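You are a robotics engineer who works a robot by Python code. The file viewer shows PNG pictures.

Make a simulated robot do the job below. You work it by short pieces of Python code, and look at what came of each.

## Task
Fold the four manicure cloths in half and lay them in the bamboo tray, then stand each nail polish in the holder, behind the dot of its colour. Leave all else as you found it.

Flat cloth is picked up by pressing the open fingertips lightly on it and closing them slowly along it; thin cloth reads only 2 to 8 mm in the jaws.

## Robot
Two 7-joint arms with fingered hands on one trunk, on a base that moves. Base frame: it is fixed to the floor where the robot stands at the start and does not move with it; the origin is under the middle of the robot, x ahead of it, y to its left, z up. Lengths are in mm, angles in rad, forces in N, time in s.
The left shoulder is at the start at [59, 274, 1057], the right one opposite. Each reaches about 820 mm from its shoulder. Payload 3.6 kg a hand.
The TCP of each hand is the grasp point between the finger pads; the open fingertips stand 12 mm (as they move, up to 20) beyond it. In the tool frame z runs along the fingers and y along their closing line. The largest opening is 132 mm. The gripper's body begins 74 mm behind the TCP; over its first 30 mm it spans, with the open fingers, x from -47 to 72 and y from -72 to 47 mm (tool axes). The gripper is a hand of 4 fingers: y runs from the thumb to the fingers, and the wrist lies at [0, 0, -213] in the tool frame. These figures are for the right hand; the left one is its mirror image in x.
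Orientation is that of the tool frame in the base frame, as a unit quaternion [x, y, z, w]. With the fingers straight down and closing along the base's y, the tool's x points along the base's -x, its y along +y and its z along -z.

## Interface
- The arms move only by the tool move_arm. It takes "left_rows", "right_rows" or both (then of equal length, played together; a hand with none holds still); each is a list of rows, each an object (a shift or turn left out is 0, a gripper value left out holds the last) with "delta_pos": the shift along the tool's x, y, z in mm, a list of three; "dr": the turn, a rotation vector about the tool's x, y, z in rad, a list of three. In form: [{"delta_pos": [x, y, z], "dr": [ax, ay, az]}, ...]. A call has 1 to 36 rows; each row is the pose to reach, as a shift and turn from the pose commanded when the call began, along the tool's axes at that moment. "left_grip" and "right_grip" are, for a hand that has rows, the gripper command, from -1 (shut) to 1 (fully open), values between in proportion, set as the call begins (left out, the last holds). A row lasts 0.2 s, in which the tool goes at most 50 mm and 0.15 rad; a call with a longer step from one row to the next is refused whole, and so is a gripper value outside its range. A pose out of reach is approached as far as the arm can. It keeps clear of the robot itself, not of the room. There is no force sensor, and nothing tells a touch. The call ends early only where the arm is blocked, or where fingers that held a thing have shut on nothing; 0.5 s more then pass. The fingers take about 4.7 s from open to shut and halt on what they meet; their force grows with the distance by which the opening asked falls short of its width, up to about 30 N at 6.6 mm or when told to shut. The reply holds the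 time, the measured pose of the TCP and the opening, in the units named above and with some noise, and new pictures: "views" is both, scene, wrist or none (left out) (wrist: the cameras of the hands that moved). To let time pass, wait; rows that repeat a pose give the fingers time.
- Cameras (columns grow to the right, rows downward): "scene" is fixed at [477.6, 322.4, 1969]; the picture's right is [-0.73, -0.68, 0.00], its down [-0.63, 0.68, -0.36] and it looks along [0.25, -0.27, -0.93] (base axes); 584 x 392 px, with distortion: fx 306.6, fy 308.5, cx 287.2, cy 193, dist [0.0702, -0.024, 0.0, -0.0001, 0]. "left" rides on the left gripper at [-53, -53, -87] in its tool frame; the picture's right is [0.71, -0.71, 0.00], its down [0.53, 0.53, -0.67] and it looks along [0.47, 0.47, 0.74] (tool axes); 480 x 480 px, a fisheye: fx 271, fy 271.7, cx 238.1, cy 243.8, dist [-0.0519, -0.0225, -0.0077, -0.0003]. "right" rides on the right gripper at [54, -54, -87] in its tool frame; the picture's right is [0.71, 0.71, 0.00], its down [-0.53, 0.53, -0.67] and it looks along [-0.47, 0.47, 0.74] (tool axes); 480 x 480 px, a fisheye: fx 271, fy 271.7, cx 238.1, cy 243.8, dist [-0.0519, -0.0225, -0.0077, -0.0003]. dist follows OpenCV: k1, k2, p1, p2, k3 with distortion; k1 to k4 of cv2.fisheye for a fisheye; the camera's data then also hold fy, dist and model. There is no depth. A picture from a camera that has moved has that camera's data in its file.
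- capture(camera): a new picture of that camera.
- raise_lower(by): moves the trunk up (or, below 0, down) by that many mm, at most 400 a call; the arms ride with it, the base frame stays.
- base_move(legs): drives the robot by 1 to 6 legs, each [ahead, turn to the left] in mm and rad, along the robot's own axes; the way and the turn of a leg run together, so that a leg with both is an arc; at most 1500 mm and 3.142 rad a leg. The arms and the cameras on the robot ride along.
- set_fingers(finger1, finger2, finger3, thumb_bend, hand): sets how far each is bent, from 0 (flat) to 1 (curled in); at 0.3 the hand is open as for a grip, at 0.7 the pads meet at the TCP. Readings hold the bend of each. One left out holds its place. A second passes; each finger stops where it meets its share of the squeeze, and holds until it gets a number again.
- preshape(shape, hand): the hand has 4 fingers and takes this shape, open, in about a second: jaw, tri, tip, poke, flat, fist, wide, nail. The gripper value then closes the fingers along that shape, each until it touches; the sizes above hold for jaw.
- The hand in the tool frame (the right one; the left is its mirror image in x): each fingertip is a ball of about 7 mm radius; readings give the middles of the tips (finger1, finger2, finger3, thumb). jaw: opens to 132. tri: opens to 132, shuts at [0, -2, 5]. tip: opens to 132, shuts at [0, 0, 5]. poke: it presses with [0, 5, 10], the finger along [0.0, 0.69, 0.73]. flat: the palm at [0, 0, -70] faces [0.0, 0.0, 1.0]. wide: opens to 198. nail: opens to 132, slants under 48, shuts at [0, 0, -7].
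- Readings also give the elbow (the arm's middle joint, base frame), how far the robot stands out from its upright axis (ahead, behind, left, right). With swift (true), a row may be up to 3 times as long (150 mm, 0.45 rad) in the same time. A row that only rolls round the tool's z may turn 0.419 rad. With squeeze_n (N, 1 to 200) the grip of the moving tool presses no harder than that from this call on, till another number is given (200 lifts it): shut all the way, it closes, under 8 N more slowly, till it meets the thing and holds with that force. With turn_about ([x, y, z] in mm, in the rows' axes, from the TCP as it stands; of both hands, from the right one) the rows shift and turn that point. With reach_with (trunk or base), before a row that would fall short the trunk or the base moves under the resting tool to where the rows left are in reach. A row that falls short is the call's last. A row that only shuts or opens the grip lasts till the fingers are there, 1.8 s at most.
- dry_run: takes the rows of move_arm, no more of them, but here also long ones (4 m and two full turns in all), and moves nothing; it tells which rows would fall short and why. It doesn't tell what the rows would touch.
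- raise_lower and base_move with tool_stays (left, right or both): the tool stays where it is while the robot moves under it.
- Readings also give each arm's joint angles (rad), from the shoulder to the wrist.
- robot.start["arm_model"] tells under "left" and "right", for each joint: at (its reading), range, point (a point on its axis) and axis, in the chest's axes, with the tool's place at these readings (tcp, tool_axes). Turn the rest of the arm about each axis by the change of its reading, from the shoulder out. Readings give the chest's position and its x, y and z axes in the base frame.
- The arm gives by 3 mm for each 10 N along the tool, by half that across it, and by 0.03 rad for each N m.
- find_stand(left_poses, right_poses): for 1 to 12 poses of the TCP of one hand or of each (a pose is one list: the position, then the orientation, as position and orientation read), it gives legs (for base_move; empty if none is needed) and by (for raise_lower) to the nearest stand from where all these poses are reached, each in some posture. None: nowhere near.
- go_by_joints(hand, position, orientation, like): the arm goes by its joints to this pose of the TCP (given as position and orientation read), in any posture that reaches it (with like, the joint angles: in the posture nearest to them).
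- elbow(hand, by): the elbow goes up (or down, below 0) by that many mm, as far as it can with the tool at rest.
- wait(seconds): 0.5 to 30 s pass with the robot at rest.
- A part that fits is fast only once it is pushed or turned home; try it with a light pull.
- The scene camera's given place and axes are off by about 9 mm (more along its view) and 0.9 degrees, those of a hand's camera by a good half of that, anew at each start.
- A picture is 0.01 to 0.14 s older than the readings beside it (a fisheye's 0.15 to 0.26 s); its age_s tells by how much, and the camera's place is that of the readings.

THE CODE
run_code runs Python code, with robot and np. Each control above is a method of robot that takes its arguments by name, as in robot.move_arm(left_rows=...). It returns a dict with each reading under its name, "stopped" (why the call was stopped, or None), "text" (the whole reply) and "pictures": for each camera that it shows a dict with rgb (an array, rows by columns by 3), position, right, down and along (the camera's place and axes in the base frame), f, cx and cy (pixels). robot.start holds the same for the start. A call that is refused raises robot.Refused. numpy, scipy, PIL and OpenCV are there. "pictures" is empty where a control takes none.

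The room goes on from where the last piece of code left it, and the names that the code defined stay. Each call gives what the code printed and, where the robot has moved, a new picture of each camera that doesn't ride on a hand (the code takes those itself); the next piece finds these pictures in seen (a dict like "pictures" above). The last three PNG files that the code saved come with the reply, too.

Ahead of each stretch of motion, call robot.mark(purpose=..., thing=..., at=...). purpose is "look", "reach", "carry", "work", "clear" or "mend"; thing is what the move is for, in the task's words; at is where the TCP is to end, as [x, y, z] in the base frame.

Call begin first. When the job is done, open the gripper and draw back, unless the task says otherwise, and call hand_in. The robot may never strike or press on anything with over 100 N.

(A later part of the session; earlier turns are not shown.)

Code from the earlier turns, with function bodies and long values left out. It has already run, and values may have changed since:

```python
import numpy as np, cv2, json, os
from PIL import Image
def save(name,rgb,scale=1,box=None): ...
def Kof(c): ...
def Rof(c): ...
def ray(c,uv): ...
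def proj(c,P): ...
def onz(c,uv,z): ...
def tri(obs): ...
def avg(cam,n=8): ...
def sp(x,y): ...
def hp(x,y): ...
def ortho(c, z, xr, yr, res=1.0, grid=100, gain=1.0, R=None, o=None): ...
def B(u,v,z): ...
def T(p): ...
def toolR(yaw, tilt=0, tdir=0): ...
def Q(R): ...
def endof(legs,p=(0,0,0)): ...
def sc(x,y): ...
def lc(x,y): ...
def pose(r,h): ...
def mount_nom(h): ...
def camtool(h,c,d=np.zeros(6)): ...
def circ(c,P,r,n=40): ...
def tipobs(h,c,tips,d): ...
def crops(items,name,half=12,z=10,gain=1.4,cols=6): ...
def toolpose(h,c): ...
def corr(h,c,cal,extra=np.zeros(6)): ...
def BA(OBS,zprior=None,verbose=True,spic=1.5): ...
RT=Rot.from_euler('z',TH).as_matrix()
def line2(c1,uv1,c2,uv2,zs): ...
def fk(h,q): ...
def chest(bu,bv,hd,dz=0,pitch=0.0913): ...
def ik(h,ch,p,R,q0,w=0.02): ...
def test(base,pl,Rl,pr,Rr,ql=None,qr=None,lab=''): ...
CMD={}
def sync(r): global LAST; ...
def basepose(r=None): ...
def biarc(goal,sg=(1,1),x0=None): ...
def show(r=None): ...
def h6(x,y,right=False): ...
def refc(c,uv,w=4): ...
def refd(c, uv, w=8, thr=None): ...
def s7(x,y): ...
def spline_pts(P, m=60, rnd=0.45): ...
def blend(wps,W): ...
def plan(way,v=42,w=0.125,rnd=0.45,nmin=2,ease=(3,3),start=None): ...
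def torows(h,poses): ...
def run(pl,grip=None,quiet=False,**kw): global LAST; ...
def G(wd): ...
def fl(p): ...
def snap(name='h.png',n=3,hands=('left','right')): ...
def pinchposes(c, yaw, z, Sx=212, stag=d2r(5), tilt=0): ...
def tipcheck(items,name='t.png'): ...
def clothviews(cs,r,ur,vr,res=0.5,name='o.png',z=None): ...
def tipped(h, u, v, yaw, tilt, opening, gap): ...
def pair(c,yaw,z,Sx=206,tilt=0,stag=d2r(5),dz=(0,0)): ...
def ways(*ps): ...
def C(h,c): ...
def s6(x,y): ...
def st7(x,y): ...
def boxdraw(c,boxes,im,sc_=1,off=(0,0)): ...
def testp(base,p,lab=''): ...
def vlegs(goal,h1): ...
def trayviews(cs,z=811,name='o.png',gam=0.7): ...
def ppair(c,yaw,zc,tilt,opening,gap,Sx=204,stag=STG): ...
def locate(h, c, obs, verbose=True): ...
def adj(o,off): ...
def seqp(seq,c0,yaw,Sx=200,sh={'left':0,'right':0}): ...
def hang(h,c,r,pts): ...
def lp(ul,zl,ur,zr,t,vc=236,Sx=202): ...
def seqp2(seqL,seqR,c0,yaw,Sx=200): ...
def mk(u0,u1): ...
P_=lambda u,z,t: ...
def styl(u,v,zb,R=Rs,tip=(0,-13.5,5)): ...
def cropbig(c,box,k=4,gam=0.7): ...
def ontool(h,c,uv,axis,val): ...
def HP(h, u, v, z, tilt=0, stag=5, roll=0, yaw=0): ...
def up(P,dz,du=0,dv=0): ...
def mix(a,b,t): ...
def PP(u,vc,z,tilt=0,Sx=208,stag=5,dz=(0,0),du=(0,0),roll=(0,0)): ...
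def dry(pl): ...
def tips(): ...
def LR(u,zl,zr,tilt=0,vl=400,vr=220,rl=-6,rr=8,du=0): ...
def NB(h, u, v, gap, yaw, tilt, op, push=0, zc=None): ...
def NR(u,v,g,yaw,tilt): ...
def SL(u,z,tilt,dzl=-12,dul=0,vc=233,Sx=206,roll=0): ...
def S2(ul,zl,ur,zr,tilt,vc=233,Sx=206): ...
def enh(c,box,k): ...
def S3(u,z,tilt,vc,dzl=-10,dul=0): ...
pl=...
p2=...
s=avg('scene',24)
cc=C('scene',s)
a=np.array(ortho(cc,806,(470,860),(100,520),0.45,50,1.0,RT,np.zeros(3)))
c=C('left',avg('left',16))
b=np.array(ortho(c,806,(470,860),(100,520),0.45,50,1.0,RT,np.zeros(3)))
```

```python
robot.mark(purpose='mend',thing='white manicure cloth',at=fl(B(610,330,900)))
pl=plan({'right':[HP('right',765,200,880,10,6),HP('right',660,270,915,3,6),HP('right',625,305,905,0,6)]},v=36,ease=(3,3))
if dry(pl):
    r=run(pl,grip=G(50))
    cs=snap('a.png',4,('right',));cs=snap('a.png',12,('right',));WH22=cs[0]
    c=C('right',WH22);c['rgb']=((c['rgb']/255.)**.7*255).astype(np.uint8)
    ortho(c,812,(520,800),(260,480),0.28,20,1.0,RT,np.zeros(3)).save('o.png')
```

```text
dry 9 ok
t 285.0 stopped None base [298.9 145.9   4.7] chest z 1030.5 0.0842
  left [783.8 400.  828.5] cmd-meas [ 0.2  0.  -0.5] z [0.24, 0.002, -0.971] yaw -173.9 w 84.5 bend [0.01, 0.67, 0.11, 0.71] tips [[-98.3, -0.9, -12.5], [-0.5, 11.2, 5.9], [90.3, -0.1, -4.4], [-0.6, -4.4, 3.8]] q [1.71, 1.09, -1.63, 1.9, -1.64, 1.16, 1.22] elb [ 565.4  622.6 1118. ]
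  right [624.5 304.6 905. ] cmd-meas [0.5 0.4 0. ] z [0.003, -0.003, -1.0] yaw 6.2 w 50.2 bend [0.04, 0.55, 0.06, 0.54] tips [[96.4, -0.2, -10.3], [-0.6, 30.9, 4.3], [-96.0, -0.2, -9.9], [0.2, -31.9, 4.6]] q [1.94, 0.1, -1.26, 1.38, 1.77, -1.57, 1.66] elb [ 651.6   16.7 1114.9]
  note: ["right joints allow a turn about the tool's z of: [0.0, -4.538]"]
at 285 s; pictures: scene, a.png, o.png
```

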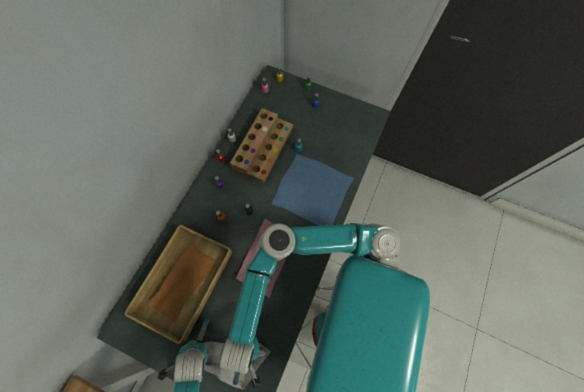

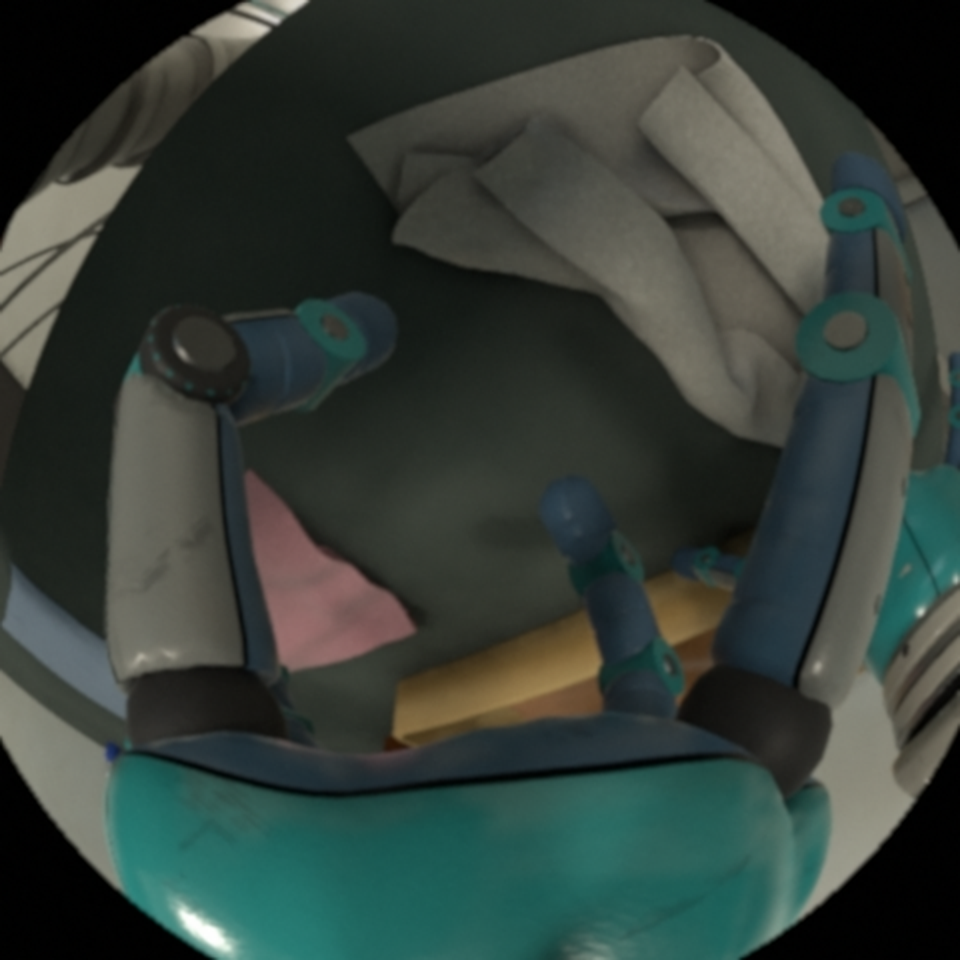

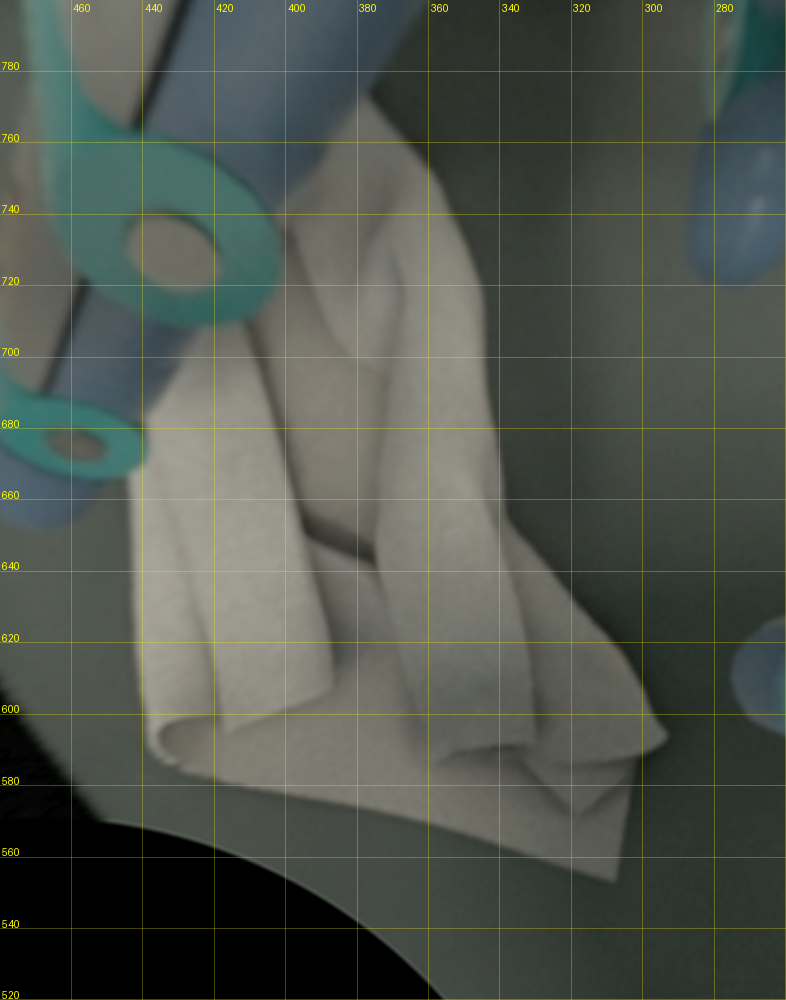

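```python
pl=plan({'right':[HP('right',618,330,890,0,50),HP('right',613,348,868,0,88)]},v=20,w=0.14,ease=(2,2))
if dry(pl):
    r=run(pl)
    cs=snap('a.png',4,('right',));cs=snap('a.png',12,('right',));WH23=cs[0];tips()
```

```text
dry 12 ["right hand would fall short: row 1, 2, 3, 4, 5, 6, 7, 8, 9, 10, 11, 12 (row 1: the arm would meet the robot's body; short by 3.0 mm and 0.07 rad; no clear posture reaches the last pose from here; it does with the tool turned by [0.122, 0.227, 0.0] rad about the base axes; with reach_with the robot looks for a place from which the rows are in reach)"]
at 285 s; pictures: scene
```

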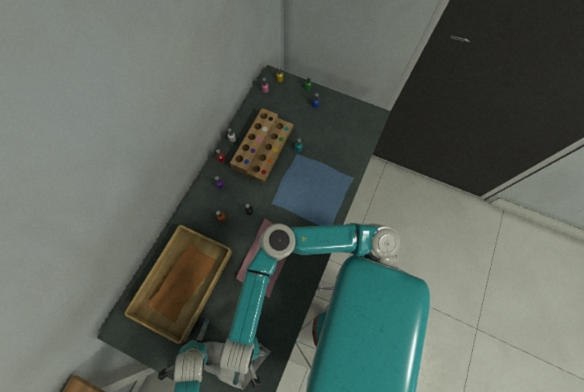

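```python
def HQ(h,u,v,z,yaw,tilt=0,roll=0): return HP(h,u,v,z,tilt,yaw,roll)
for u,tilt,roll in[(613,-8,0),(613,-12,0),(613,-10,4),(620,-8,3),(620,-14,0)]:
    pl=plan({'right':[HQ('right',u+6,325,892,45,tilt*0.8,roll),HQ('right',u,348,868,88,tilt,roll),HQ('right',u,350,826,88,tilt,roll)]},v=20,w=0.14,ease=(2,2))
    print(u,tilt,roll);dry(pl)
```

```text
613 -8 0
dry 13 ["right hand would fall short: row 2, 3, 4, 5, 6, 7, 8, 9, 10, 11, 12, 13 (row 2: the arm would meet the robot's body; short by 2.0 mm and 0.07 rad; no clear posture reaches the last pose from here; it does with the tool turned by [0.122, 0.227, -0.035] rad about the base axes; with reach_with the robot looks for a place from which the rows are in reach)"]
613 -12 0
dry 13 ["right hand would fall short: row 3, 4, 5, 6, 7, 8, 9, 10, 11, 12, 13 (row 3: the arm would meet the robot's body; short by 4.0 mm and 0.122 rad; no clear posture reaches the last pose from here; it does with the tool turned by [0.122, 0.227, -0.035] rad about the base axes; with reach_with the robot looks for a place from which the rows are in reach)"]
613 -10 4
dry 13 ["right hand would fall short: row 6, 7, 8, 9, 10, 11, 12, 13 (row 6: the arm would meet the robot's body; short by 2.0 mm and 0.052 rad; no clear posture reaches the last pose from here; it does with the tool turned by [0.122, 0.227, -0.017] rad about the base axes; with reach_with the robot looks for a place from which the rows are in reach)"]
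620 -8 3
dry 13 ["right hand would fall short: row 5, 6, 7, 8, 9, 10, 11, 12, 13 (row 5: the arm would meet the robot's body; short by 4.0 mm and 0.105 rad; no clear posture reaches the last pose from here; it does with the tool turned by [0.122, 0.227, -0.017] rad about the base axes; with reach_with the robot looks for a place from which the rows are in reach)"]
620 -14 0
dry 13 ["right hand would fall short: row 3, 4, 5, 6, 7, 8, 9, 10, 11, 12, 13 (row 3: the arm would meet the robot's body; short by 2.0 mm and 0.07 rad; no clear posture reaches the last pose from here; it does with the tool turned by [0.122, 0.227, -0.052] rad about the base axes; with reach_with the robot looks for a place from which the rows are in reach)"]
at 285 s; pictures: scene
```

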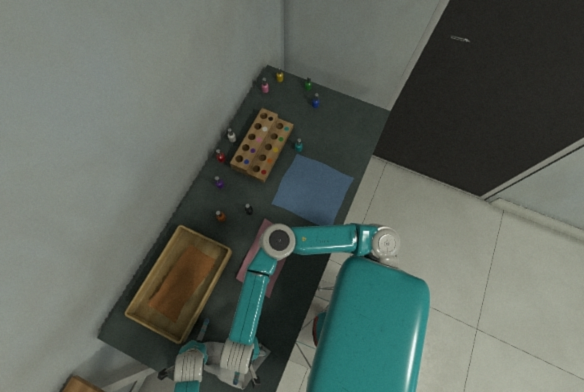

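```python
for lp,roll,tilt in[((790,470,850,-10,6,-15),0,0),((790,470,850,-10,6,-15),6,0),((784,400,828,14,6,0),10,0),((784,400,828,14,6,0),10,-10),((784,400,828,0,6,-20),0,0)]:
    pl=plan({'left':[HP('left',*lp),HP('left',*lp),HP('left',*lp)],'right':[HQ('right',625,305,905,6),HQ('right',613,348,868,88,tilt,roll),HQ('right',613,350,826,88,tilt,roll)]},v=20,w=0.14,ease=(2,2))
    print(lp,roll,tilt);dry(pl)
print(robot.find_stand(right_poses=[fl(HQ('right',613,350,826,88)[0])+fl(Q(HQ('right',613,350,826,88)[1]))],left_poses=[fl(CMD['left'][0])+fl(Q(CMD['left'][1]))])['text'])
```

```text
(790, 470, 850, -10, 6, -15) 0 0
dry 16 ["right hand would fall short: row 4, 5, 6, 7, 8, 9, 10, 11, 12, 13, 14, 15, 16 (row 4: the arm would meet the robot's body; short by 2.0 mm and 0.052 rad; no clear posture reaches the last pose from here; it does with the tool turned by [0.122, 0.227, 0.0] rad about the base axes; with reach_with the robot looks for a place from which the rows are in reach)"]
(790, 470, 850, -10, 6, -15) 6 0
dry 16 ["right hand would fall short: row 5, 6, 7, 8, 9, 10, 11, 12, 13, 14, 15, 16 (row 5: the arm would meet the robot's body; short by 4.0 mm and 0.105 rad; the last pose is in reach with the trunk moved by -250.0 mm; with reach_with the robot looks for a place from which the rows are in reach)"]
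(784, 400, 828, 14, 6, 0) 10 0
dry 13 ok
(784, 400, 828, 14, 6, 0) 10 -10
dry 13 ok
(784, 400, 828, 0, 6, -20) 0 0
dry 15 ["right hand would fall short: row 3, 4, 5, 6, 7, 8, 9, 10, 11, 12, 13, 14, 15 (row 3: the arm would meet the robot's body; short by 3.0 mm and 0.052 rad; no clear posture reaches the last pose from here; it does with the tool turned by [0.122, 0.227, 0.0] rad about the base axes; with reach_with the robot looks for a place from which the rows are in reach)"]
legs: [[0.0, 0.262]]
by: 0.0
at 285 s; pictures: scene
```

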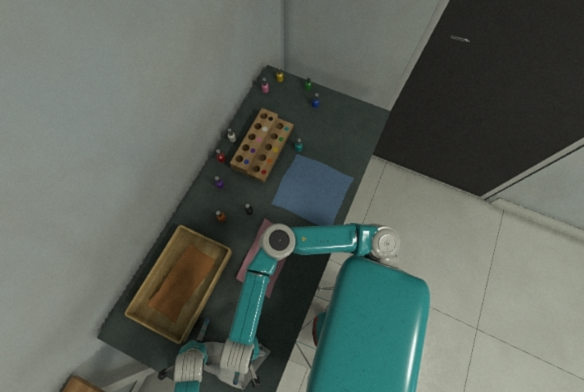

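```python
pl=plan({'right':[HQ('right',622,322,892,45,0,7),HQ('right',613,346,866,88,0,10)]},v=20,w=0.14,ease=(2,2))
if dry(pl):
    r=run(pl,grip=G(40))
    cs=snap('a.png',4,('right',));cs=snap('a.png',12,('right',));WH23=cs[0];tips()
```

```text
dry 12 ok
t 287.8 stopped None base [298.9 145.9   4.7] chest z 1030.1 0.0844
  left [783.8 400.1 828.5] cmd-meas [ 0.2 -0.1 -0.5] z [0.242, 0.003, -0.97] yaw -174.0 w 84.5 bend [0.01, 0.67, 0.11, 0.71] tips [[-98.3, -0.9, -12.5], [-0.5, 11.2, 5.9], [90.3, -0.1, -4.4], [-0.6, -4.4, 3.8]] q [1.71, 1.09, -1.63, 1.9, -1.64, 1.16, 1.22] elb [ 565.4  622.6 1118. ]
  right [612.7 345.4 866.1] cmd-meas [ 0.3  0.6 -0.1] z [0.004, 0.171, -0.985] yaw 88.2 w 40.0 bend [0.08, 0.58, 0.05, 0.58] tips [[93.0, 0.3, -6.7], [0.2, 27.2, 5.1], [-96.2, 0.2, -8.6], [0.0, -26.6, 5.3]] q [1.82, 0.04, -1.24, 1.42, 1.59, -1.42, 0.29] elb [ 655.5   22.9 1072. ]
  note: ["right joints allow a turn about the tool's z of: [1.047, -3.142]"]
left [array([771.9, 497.9, 838.7]), array([774.4, 399.4, 820.1]), array([791.9, 310.2, 834.7]), array([789. , 401.1, 825.9])]
right [array([519.7, 347.5, 872.9]), array([613.4, 373.1, 865.7]), array([708.8, 341.1, 874.5]), array([611.9, 320.1, 856.3])]
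at 288 s; pictures: scene, a.png
```

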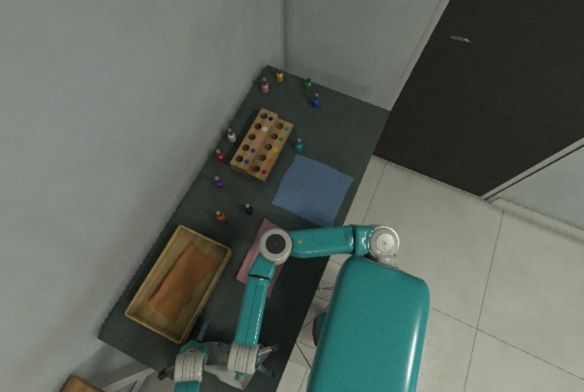

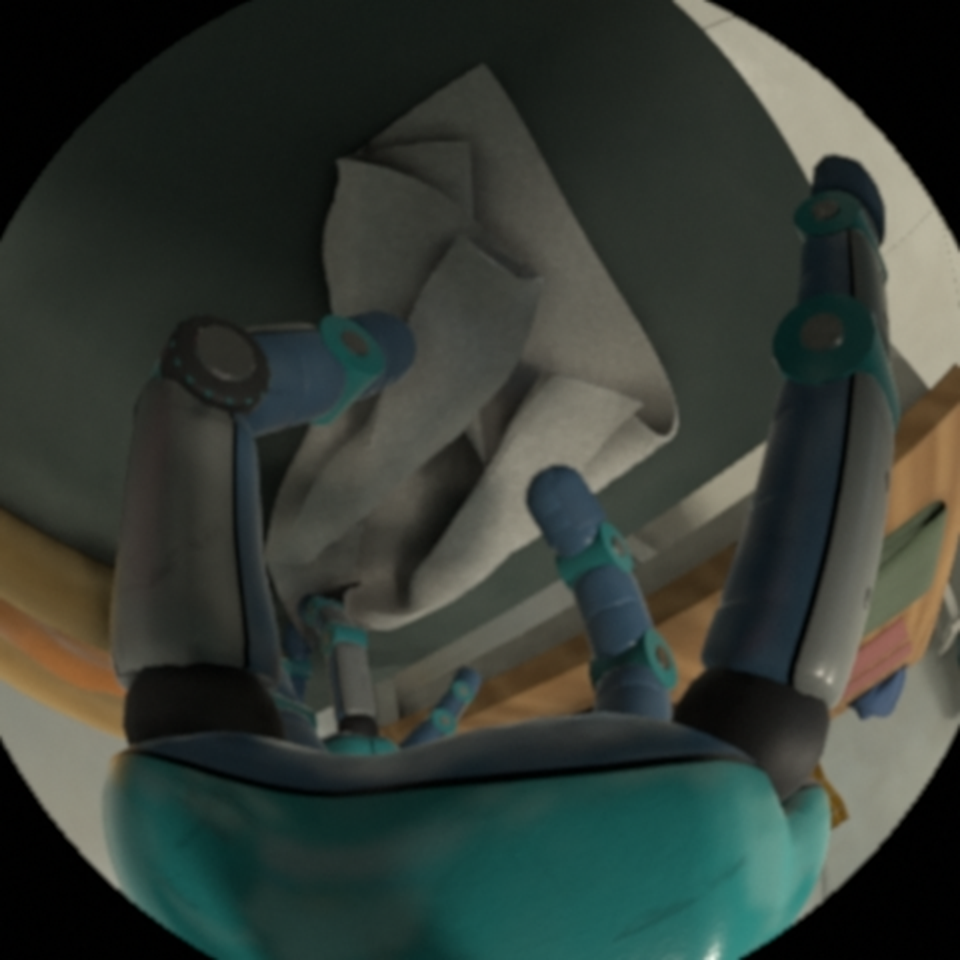

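```python
a,b=C('right',WH22),C('right',WH23)
for nm,p,q in[('BR',(346,138),(483,64)),('TR?',(474,176),(461,234)),('strip left end',(533,115),(541,279)),('z1',(391,241),(337,158)),('z2',(405,153),(470,141)),('BL',(684,67),(642,402)),('BL fold',(638,124),(557,374)),('loop',(716,48),(675,432))]:
    P,e=tri([(a,hp(*p)),(b,hp(*q))]);print(nm,T(P),np.round(e,1))
Image.fromarray(np.hstack([enh(WH22,(160,10,420,240),3),enh(WH23,(120,20,380,330),3)[:690]])).save('a.png')
Image.fromarray(enh(WH23,(120,50,350,330),4)).save('b.png')
```

```text
BR [552.6 304.4 797. ] [0.4 0.4]
TR? [592.1 330.5 817.4] [0.2 0.2]
strip left end [587.5 358.8 812.3] [0.9 0.9]
z1 [594.1 293.4 814.2] [1. 1.]
z2 [572.2 317.1 805.8] [0.4 0.4]
BL [594.2 414.4 819.5] [0.6 0.6]
BL fold [607.2 386.6 814.7] [0. 0.]
loop [591.1 429.  826.3] [0.1 0.1]
at 288 s; pictures: a.png, b.png
```

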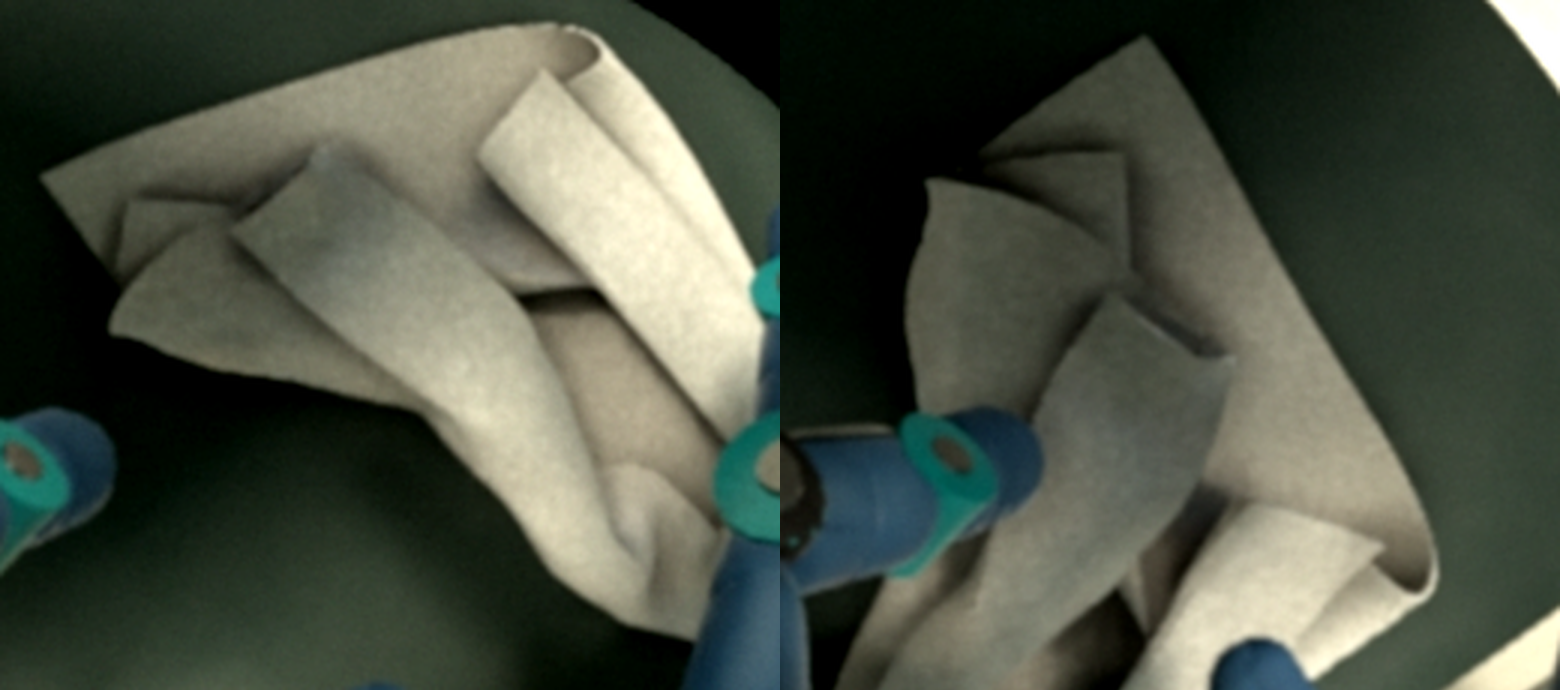

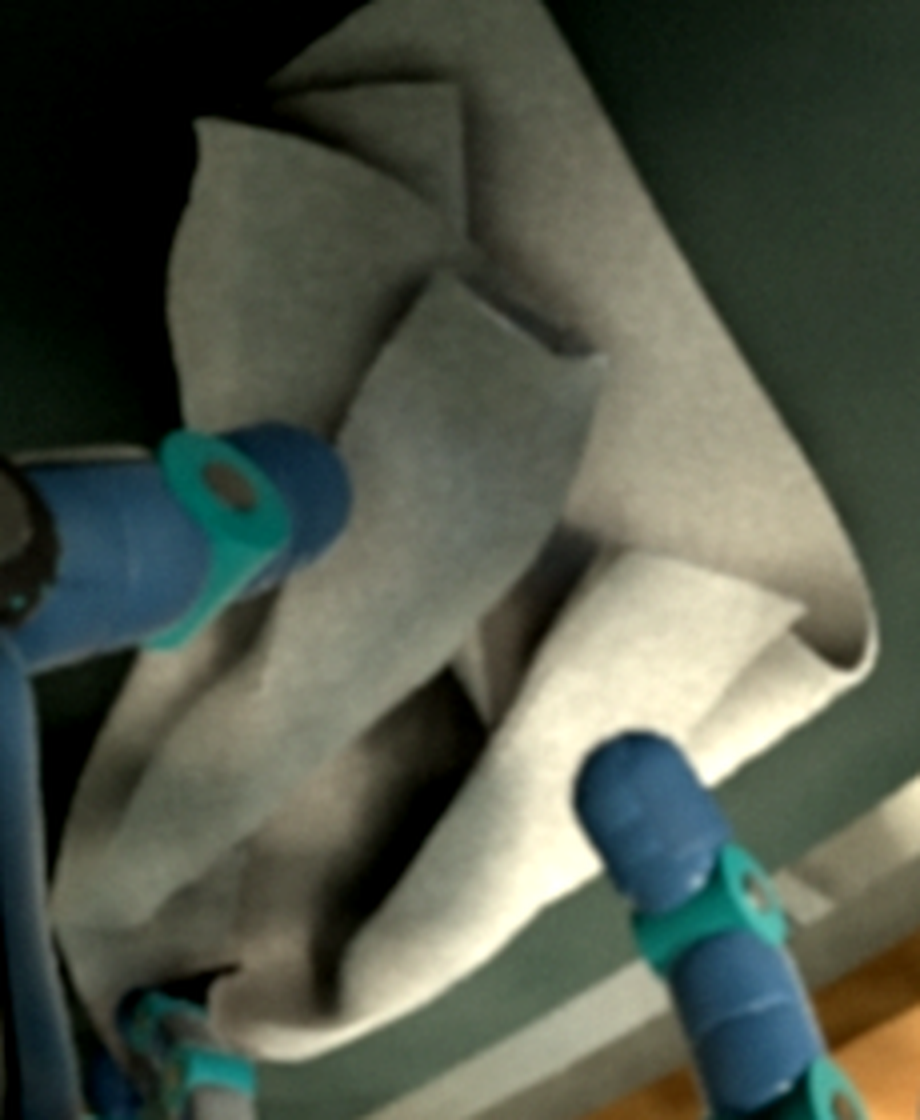

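```python
Rw=(608,344,822,88,0,10)
rows=[HQ('right',611,345,852,88,0,10),HQ('right',609,344,836,88,0,10),HQ('right',608,344,826,88,0,10),HQ('right',*Rw)]
if dry({'right':rows}):
    r=run({'right':rows},quiet=True)
    rows=[HQ('right',608,344+dv,822+dz,88,0,10) for dv,dz in[(1,0),(2,0),(3,0),(4,0.5),(4,1),(4,1.5),(4,2),(4,2),(4,2),(4,2),(3,8),(1,20),(-2,34),(-4,42)]]
    r=run({'right':rows},grip=-1,squeeze_n=14)
    cs=snap('a.png',3,('right',));cs=snap('a.png',6,('right',));WH24=cs[0];tips()
```

```text
dry 4 ok
  note: ["right joints allow a turn about the tool's z of: [2.618, -3.316]"]
t 292.2 stopped None base [298.9 145.9   4.7] chest z 1029.0 0.0852
  left [783.8 400.  828.5] cmd-meas [ 0.2  0.  -0.5] z [0.24, -0.001, -0.971] yaw -173.9 w 84.5 bend [0.01, 0.67, 0.11, 0.71] tips [[-98.3, -0.9, -12.5], [-0.5, 11.2, 5.9], [90.3, -0.1, -4.4], [-0.6, -4.4, 3.8]] q [1.71, 1.09, -1.62, 1.9, -1.64, 1.16, 1.22] elb [ 565.5  622.6 1117.1]
  right [607.3 339.  863.5] cmd-meas [0.7 1.  0.5] z [0.004, 0.171, -0.985] yaw 88.0 w 0.0 bend [0.2, 0.68, 0.22, 0.7] tips [[81.0, 0.0, 1.8], [0.2, 1.7, 8.9], [-81.7, 0.5, 1.8], [-0.5, -5.5, 6.5]] q [1.79, 0.04, -1.22, 1.46, 1.55, -1.45, 0.32] elb [ 658.3   17.9 1062.9]
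  note: ["right joints allow a turn about the tool's z of: [2.618, -3.316]"]
left [array([771.8, 497.8, 838.3]), array([774.4, 399.3, 820.1]), array([791.9, 310.2, 835.1]), array([788.9, 401. , 825.8])]
right [array([526.4, 342.1, 861.8]), array([607.2, 342.2, 855. ]), array([689. , 337.1, 861.7]), array([607.6, 334.7, 856.2])]
at 292 s; pictures: scene, a.png
```

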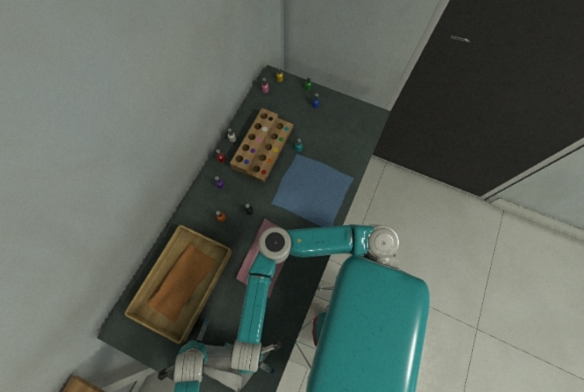

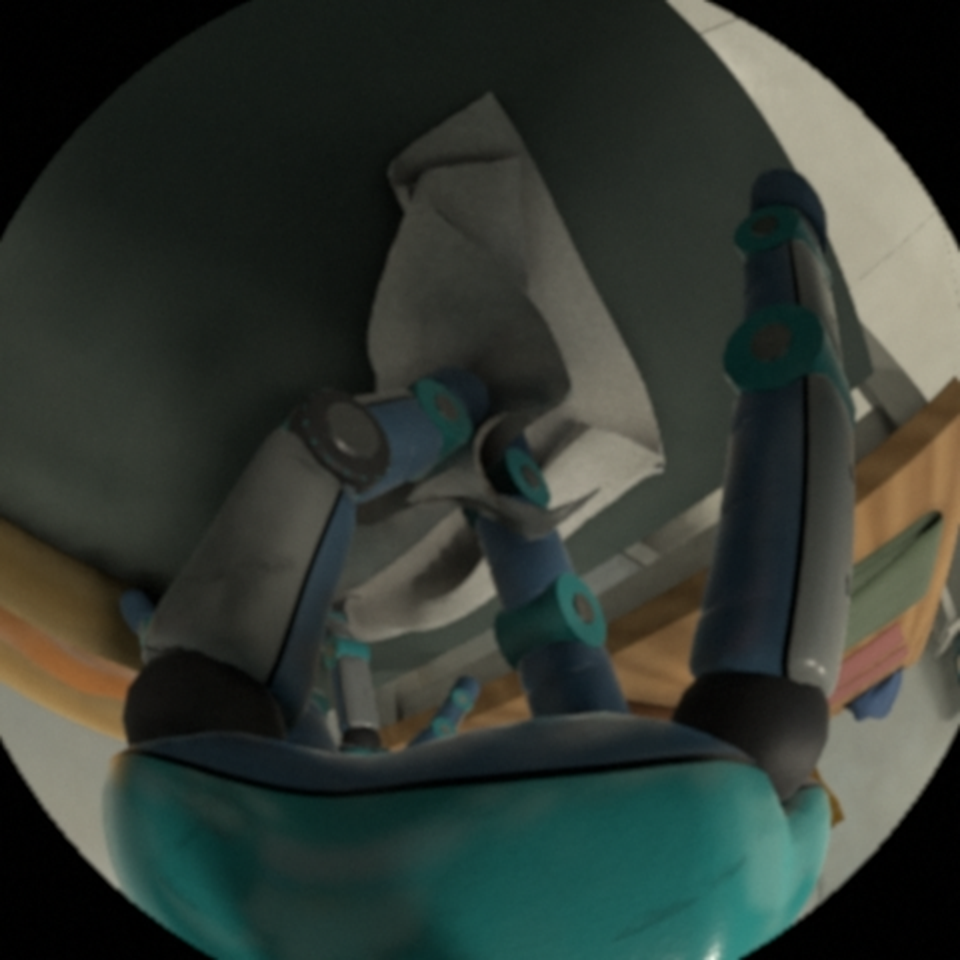

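```python
def L2R(ul,vl,zl,ur,vr,zr,yr,tl=0,rr=0,tr=0): return {'left':HP('left',ul,vl,zl,tl,6),'right':HQ('right',ur,vr,zr,yr,tr,rr)}
pl=plan(ways(L2R(765,402,880,625,285,905,98,10,8),L2R(710,402,960,635,220,985,112,5,4),L2R(620,400,1040,605,198,1066,122,0,0),L2R(578,400,1040,578,195,1066,124,-3,0,-3)),v=32,ease=(3,4))
if dry(pl):
    r=run(pl)
    cs=snap('a.png',4);cs=snap('a.png',8);WH25=cs
```

```text
dry 13 ok
t 295.3 stopped None base [298.9 145.9   4.7] chest z 1029.9 0.0846
  left [ 577.7  400.1 1040.4] cmd-meas [ 0.3 -0.1 -0.4] z [-0.048, 0.002, -0.999] yaw -174.1 w 84.2 bend [0.01, 0.68, 0.11, 0.71] tips [[-98.3, -0.9, -12.5], [-0.7, 11.4, 5.1], [90.3, -0.1, -4.4], [-0.7, -3.7, 4.2]] q [2.16, 1.41, -1.37, 2.21, -0.84, 1.66, 1.3] elb [ 462.   657.4 1215.1]
  right [ 577.5  194.5 1066.3] cmd-meas [ 0.5  0.5 -0.3] z [-0.052, -0.006, -0.999] yaw 123.9 w 0.0 bend [0.19, 0.68, 0.27, 0.7] tips [[83.1, 0.0, 2.0], [1.0, 2.5, 9.1], [-75.5, -0.7, 5.0], [-0.5, -5.5, 6.5]] q [2.12, 0.47, -1.03, 1.68, 2.14, -1.76, -0.27] elb [ 648.4  -78.5 1209.9]
  note: ["left joints allow a turn about the tool's z of: [4.538, -1.745]", "right joints allow a turn about the tool's z of: [3.84, -2.793]"]
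at 298 s; pictures: scene, a.png
```

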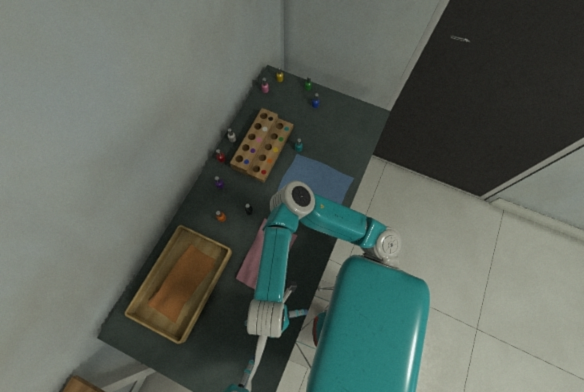

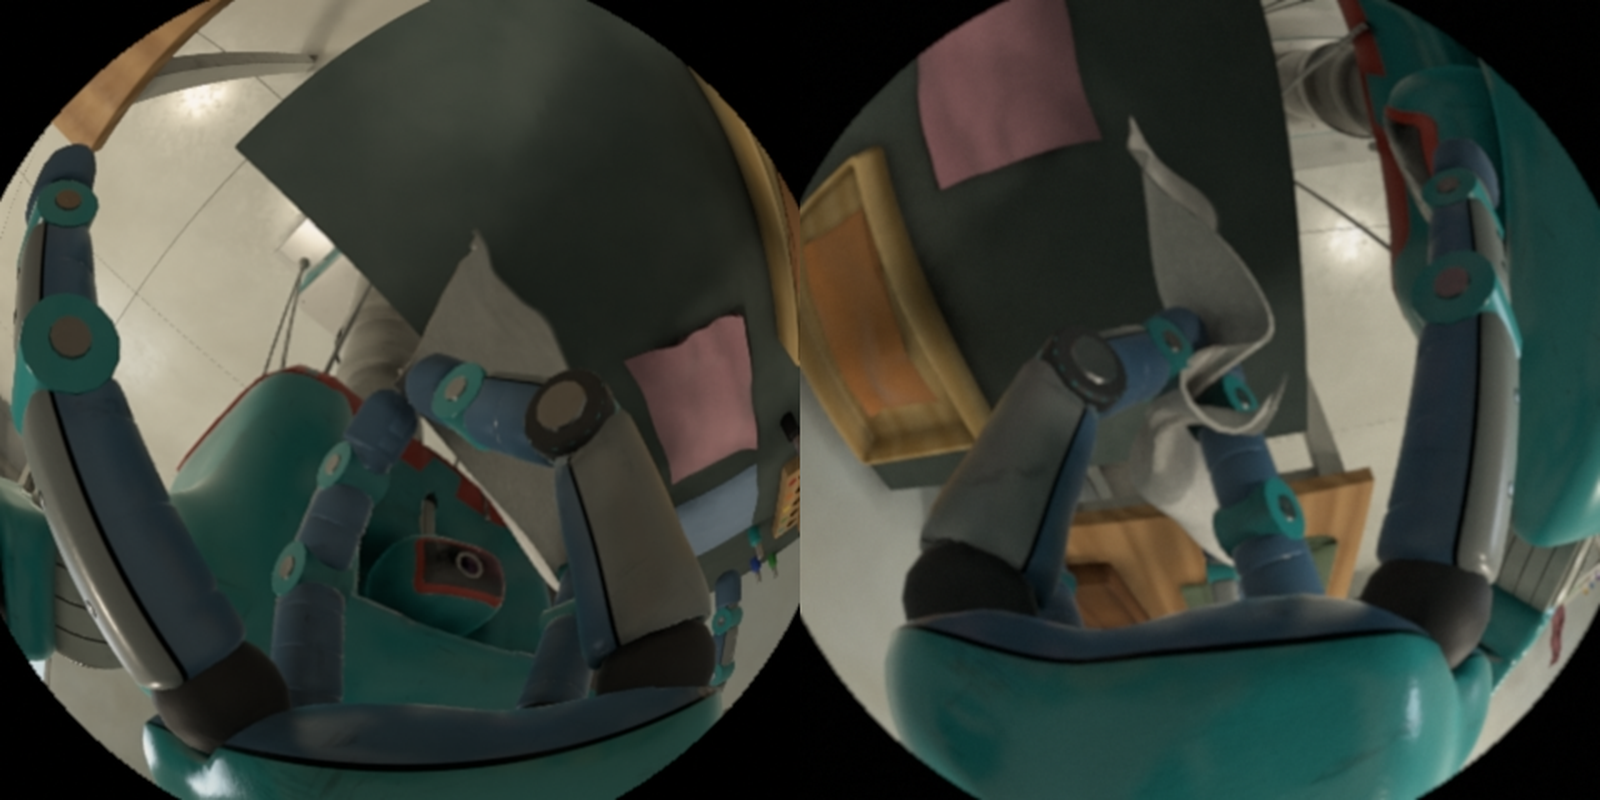

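```python
cl,cr=C('left',WH25[0]),C('right',WH25[1]);print(T(cl['position']),T(cr['position']))
for z in(805,820,835,850):
    print(z,'L',T(onz(cl,h6(476,230),z)[0]),'R',T(onz(cr,h6(1131,118,True),z)[0]))
Image.fromarray(np.hstack([enh(WH25[0],(200,120,380,380),4),enh(WH25[1],(160,60,340,320),4)])).save('b.png')
s=avg('scene',12);Image.fromarray(enh(s,(200,280,330,392),8)).save('s.png')
```

```text
[ 623.4  459.7 1119.1] [ 569.4  129.1 1155.8]
805 L [584.4 342.1 805. ] R [603.9 145.4 805. ]
820 L [586.3 347.7 820. ] R [602.4 144.7 820. ]
835 L [588.2 353.4 835. ] R [600.9 144.  835. ]
850 L [590. 359. 850.] R [599.4 143.3 850. ]
at 298 s; pictures: b.png, s.png
```

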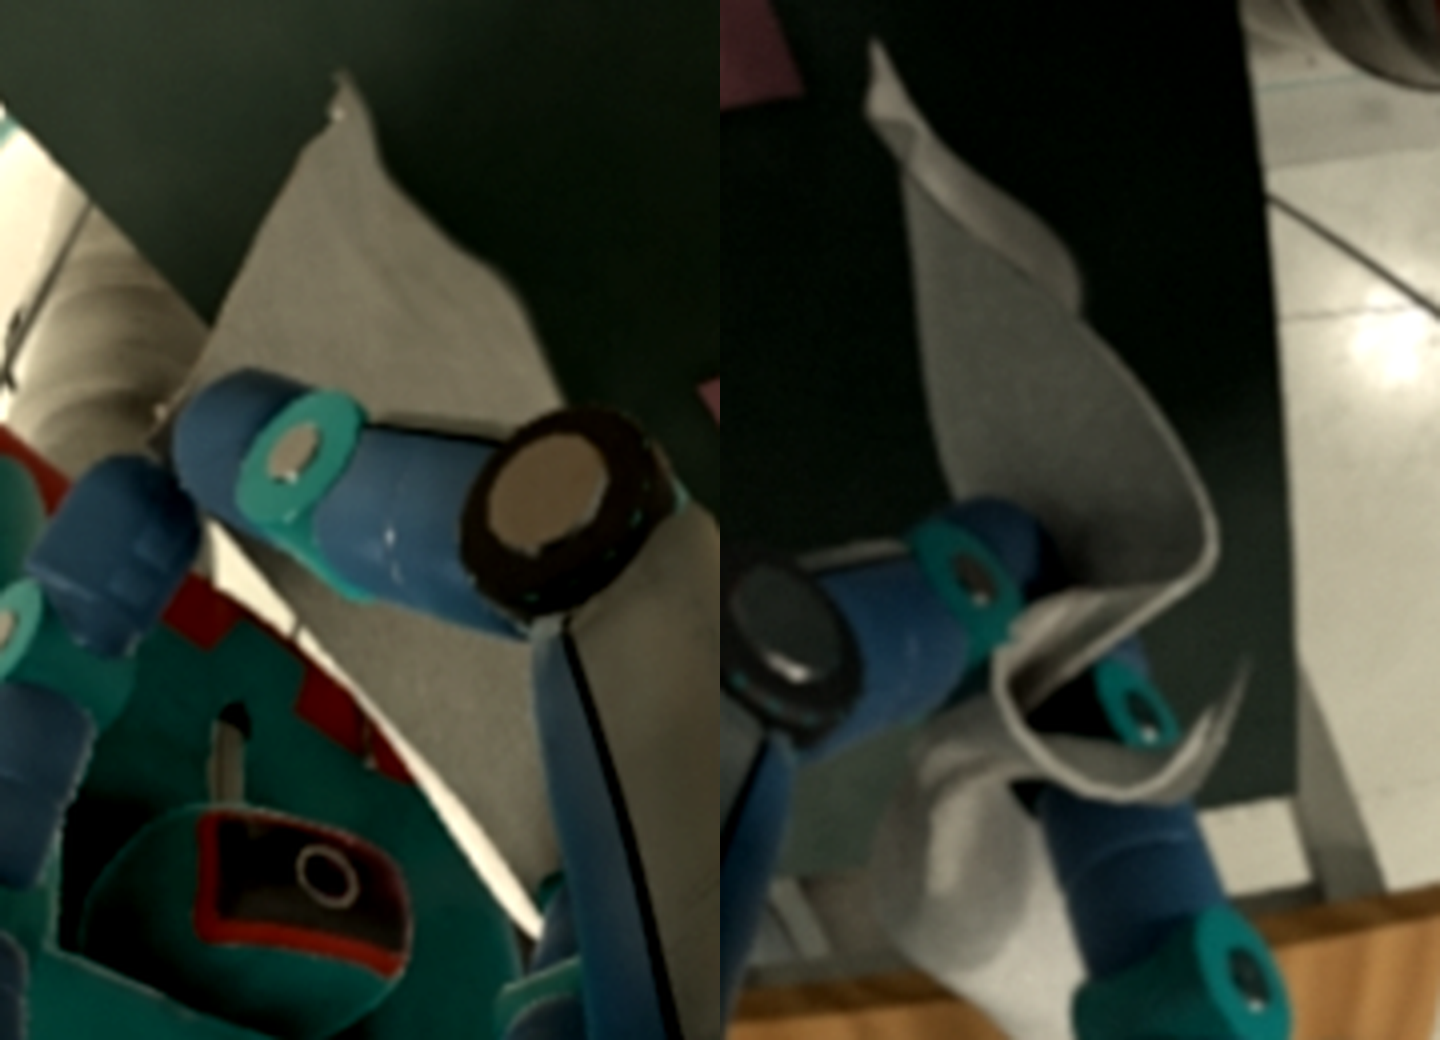

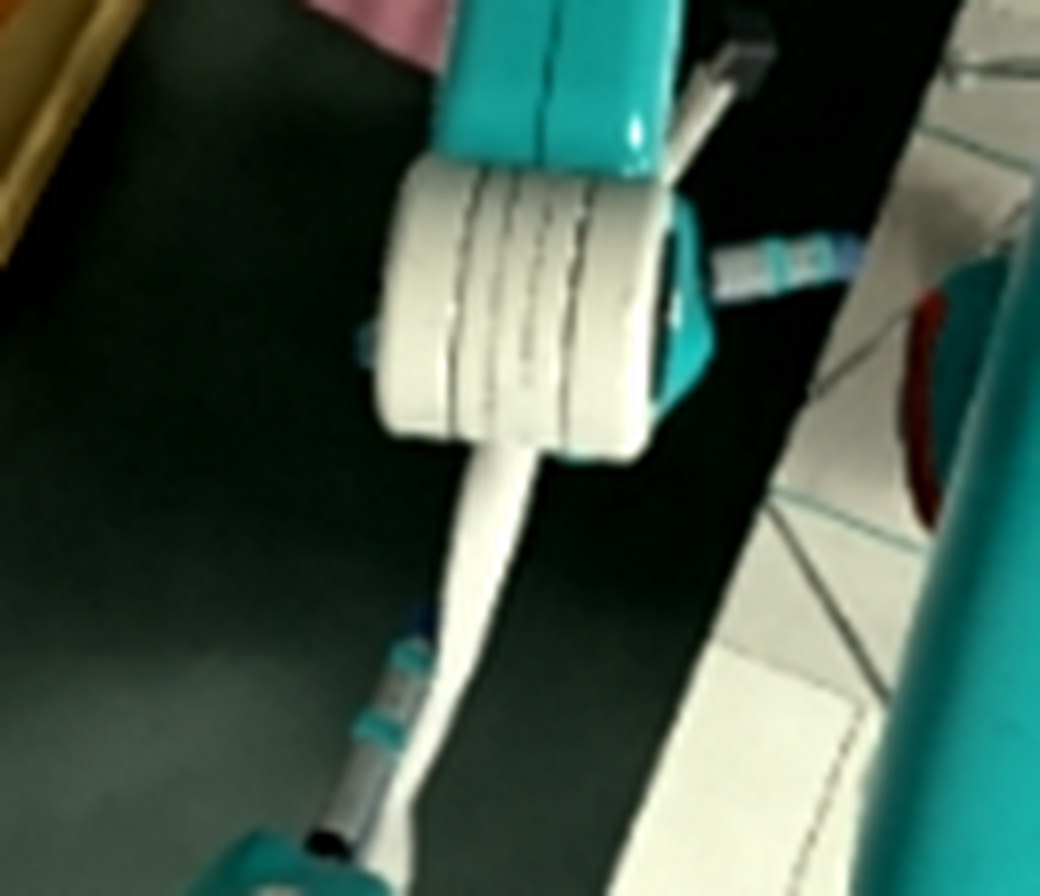

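```python
pl=plan(ways(L2R(568,400,1042,566,198,1032,124,-3,0,-3),L2R(572,400,1022,570,198,1010,124,-3,0,-3),L2R(640,400,958,638,198,945,124,0,0,0),L2R(720,400,885,718,198,872,122,6,0,2),L2R(772,400,842,765,198,836,120,12,0,3),L2R(784,400,832,768,198,832,120,14,0,3)),v=28,ease=(3,3))
if dry(pl):
    r=run(pl)
    cs=snap('a.png',4);cs=snap('a.png',8);WH26=cs
    s=avg('scene',16);cc=C('scene',s);cc['rgb']=((s['rgb']/255.)**.7*255).astype(np.uint8)
    ortho(cc,804,(500,860),(80,480),0.45,50,1.0,RT,np.zeros(3)).save('o.png')
```

```text
dry 15 ok
t 301.0 stopped None base [298.9 145.9   4.7] chest z 1030.6 0.0836
  left [783.7 399.7 832.3] cmd-meas [ 0.3  0.3 -0.3] z [0.244, -0.003, -0.97] yaw -174.0 w 84.2 bend [0.01, 0.68, 0.11, 0.71] tips [[-98.3, -0.9, -12.5], [-0.7, 11.4, 5.1], [90.3, -0.1, -4.4], [-0.7, -3.7, 4.2]] q [1.7, 1.09, -1.61, 1.9, -1.64, 1.16, 1.22] elb [ 564.6  623.5 1118. ]
  right [766.4 197.8 832.4] cmd-meas [ 1.6  0.2 -0.4] z [0.054, 0.0, -0.999] yaw 120.5 w 0.0 bend [0.19, 0.68, 0.32, 0.7] tips [[83.1, 0.0, 2.0], [1.0, 2.5, 9.1], [-70.6, 0.0, 5.6], [0.2, -4.4, 6.4]] q [1.73, 0.38, -1.4, 1.41, 1.63, -1.45, -0.65] elb [ 691.1  -83.3 1075.1]
  note: ["left joints allow a turn about the tool's z of: [4.189, -1.745]", "right joints allow a turn about the tool's z of: [3.665, -2.269]"]
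at 301 s; pictures: scene, a.png, o.png
```

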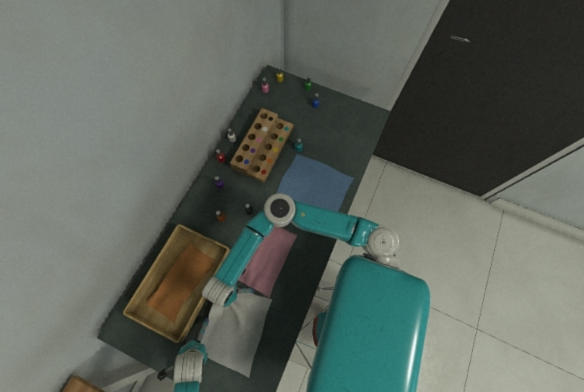

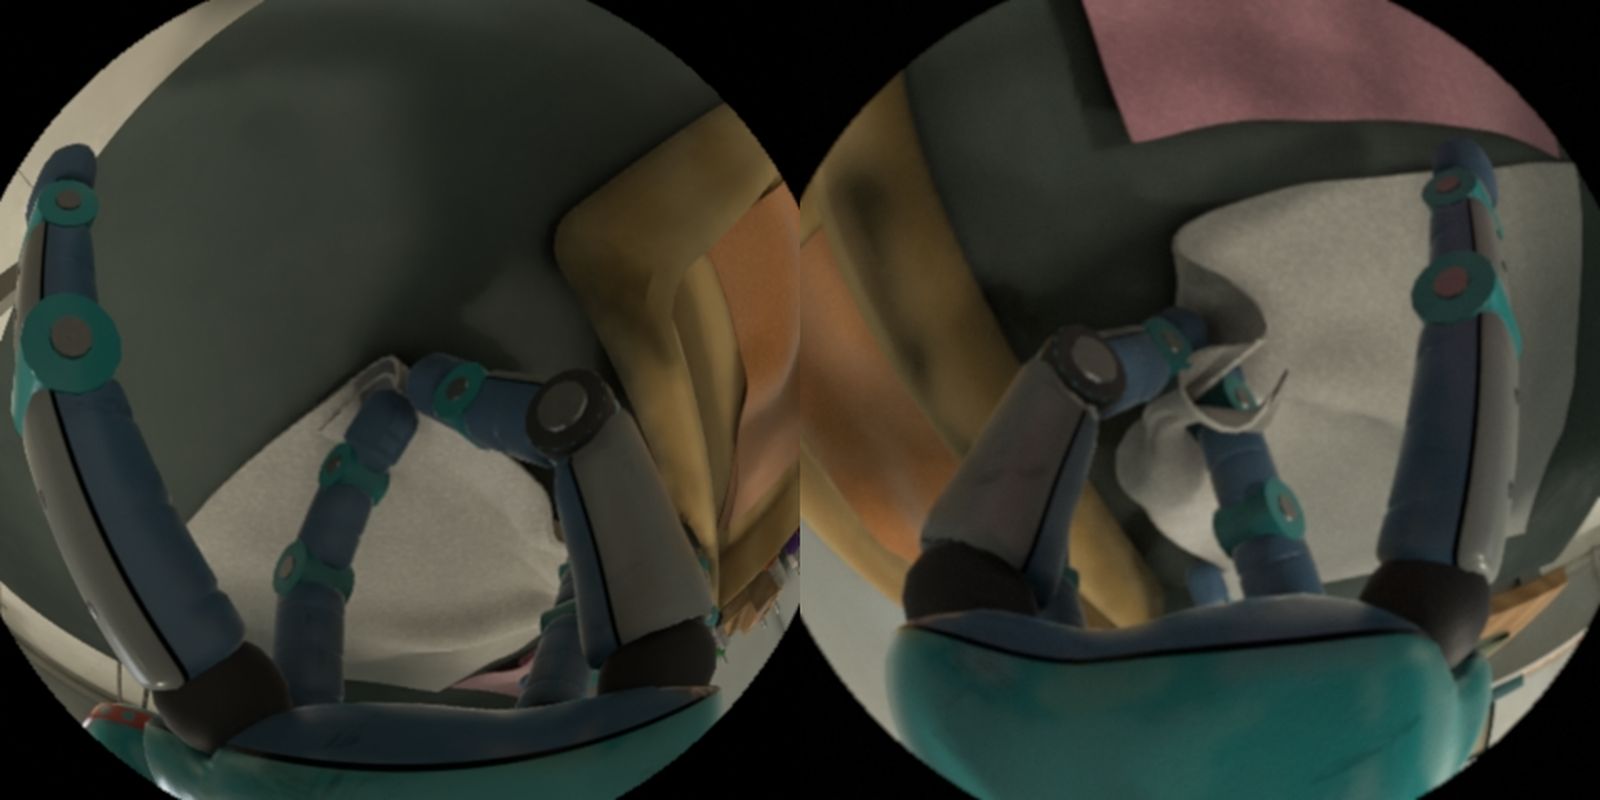

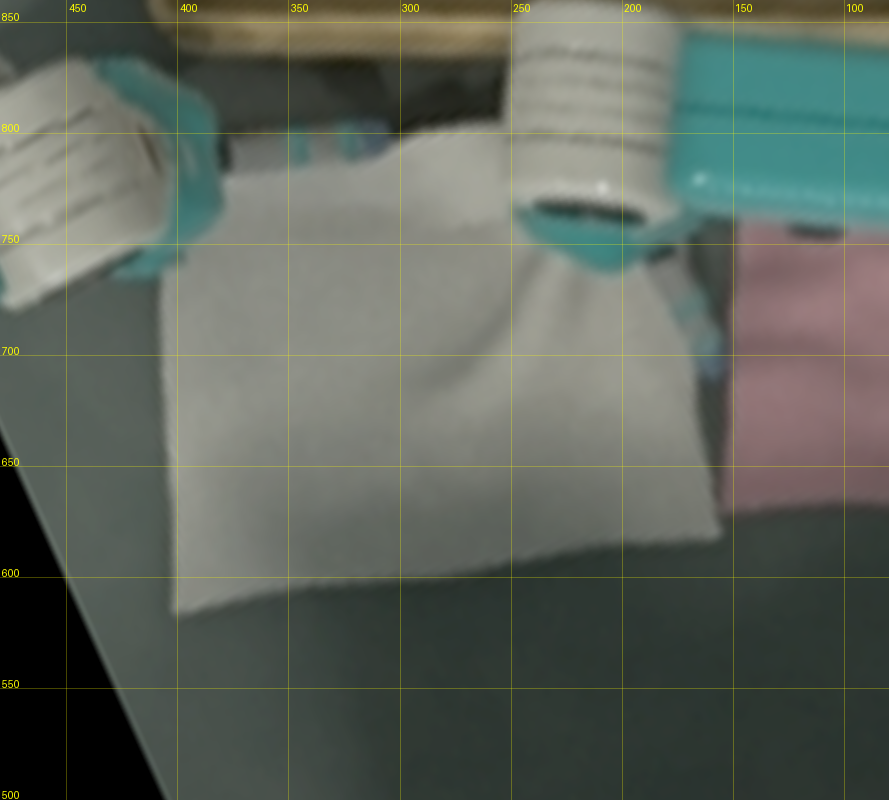

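```python
Rh=HQ('right',757,196,828,120,3,0)
rowsL=[HP('left',785,400,832,14,6),HP('left',787,400,833,14,6),HP('left',788,401,838,14,6),HP('left',786,402,858,12,6)]
EL=dict(u=622,v=225,yaw=6,tilt=3,op=44)
p2=plan({'left':[HP('left',730,385,890,6,6),HP('left',655,270,880,3,6),NB('left',gap=40,**EL),NB('left',gap=14,**EL)]},v=40,ease=(0,0),start={'left':rowsL[-1]})['left']
L=rowsL+p2+[NB('left',gap=g,**EL) for g in(5,1,-1,-1.3)]
R=[HQ('right',762,197,831,120,3,0)]+[Rh]*(len(L)-1)
if dry({'left':L,'right':R}):
    r=run({'left':L,'right':R},grip={'left':G(44),'right':None})
    cs=snap('a.png',3);cs=snap('a.png',6);WH27=cs;tips()
```

```text
dry 15 ok
t 304.2 stopped None base [298.9 145.9   4.7] chest z 1030.4 0.0841
  left [649.8 227.6 817.3] cmd-meas [ 0.8  0.4 -1.1] z [0.053, 0.002, -0.999] yaw -174.0 w 45.4 bend [0.06, 0.57, 0.08, 0.57] tips [[-96.0, -0.5, -9.6], [-0.1, 29.4, 5.0], [92.6, 0.1, -6.1], [-0.5, -28.9, 4.7]] q [1.84, 0.66, -1.61, 2.06, -1.5, 1.23, 1.77] elb [ 629.1  499.4 1128. ]
  right [756.8 195.2 829. ] cmd-meas [ 0.2  0.8 -1. ] z [0.054, 0.0, -0.999] yaw 120.1 w 0.0 bend [0.19, 0.67, 0.28, 0.7] tips [[83.1, 0.0, 2.0], [0.3, 4.2, 8.5], [-75.0, 0.0, 2.9], [0.2, -4.4, 6.4]] q [1.73, 0.39, -1.41, 1.46, 1.62, -1.45, -0.61] elb [ 690.9  -87.5 1074. ]
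  note: ["left joints allow a turn about the tool's z of: [4.712, -1.222]", "right joints allow a turn about the tool's z of: [3.665, -2.269]"]
left [array([639.8, 323.1, 826.6]), array([620.8, 224.6, 810.8]), array([659. , 135.5, 823.7]), array([678.7, 231.1, 814.1])]
right [array([685.1, 153.5, 823.1]), array([754.9, 198.7, 820.4]), array([821.7, 232.8, 829.6]), array([759.2, 191.3, 822.7])]
at 304 s; pictures: scene, a.png
```

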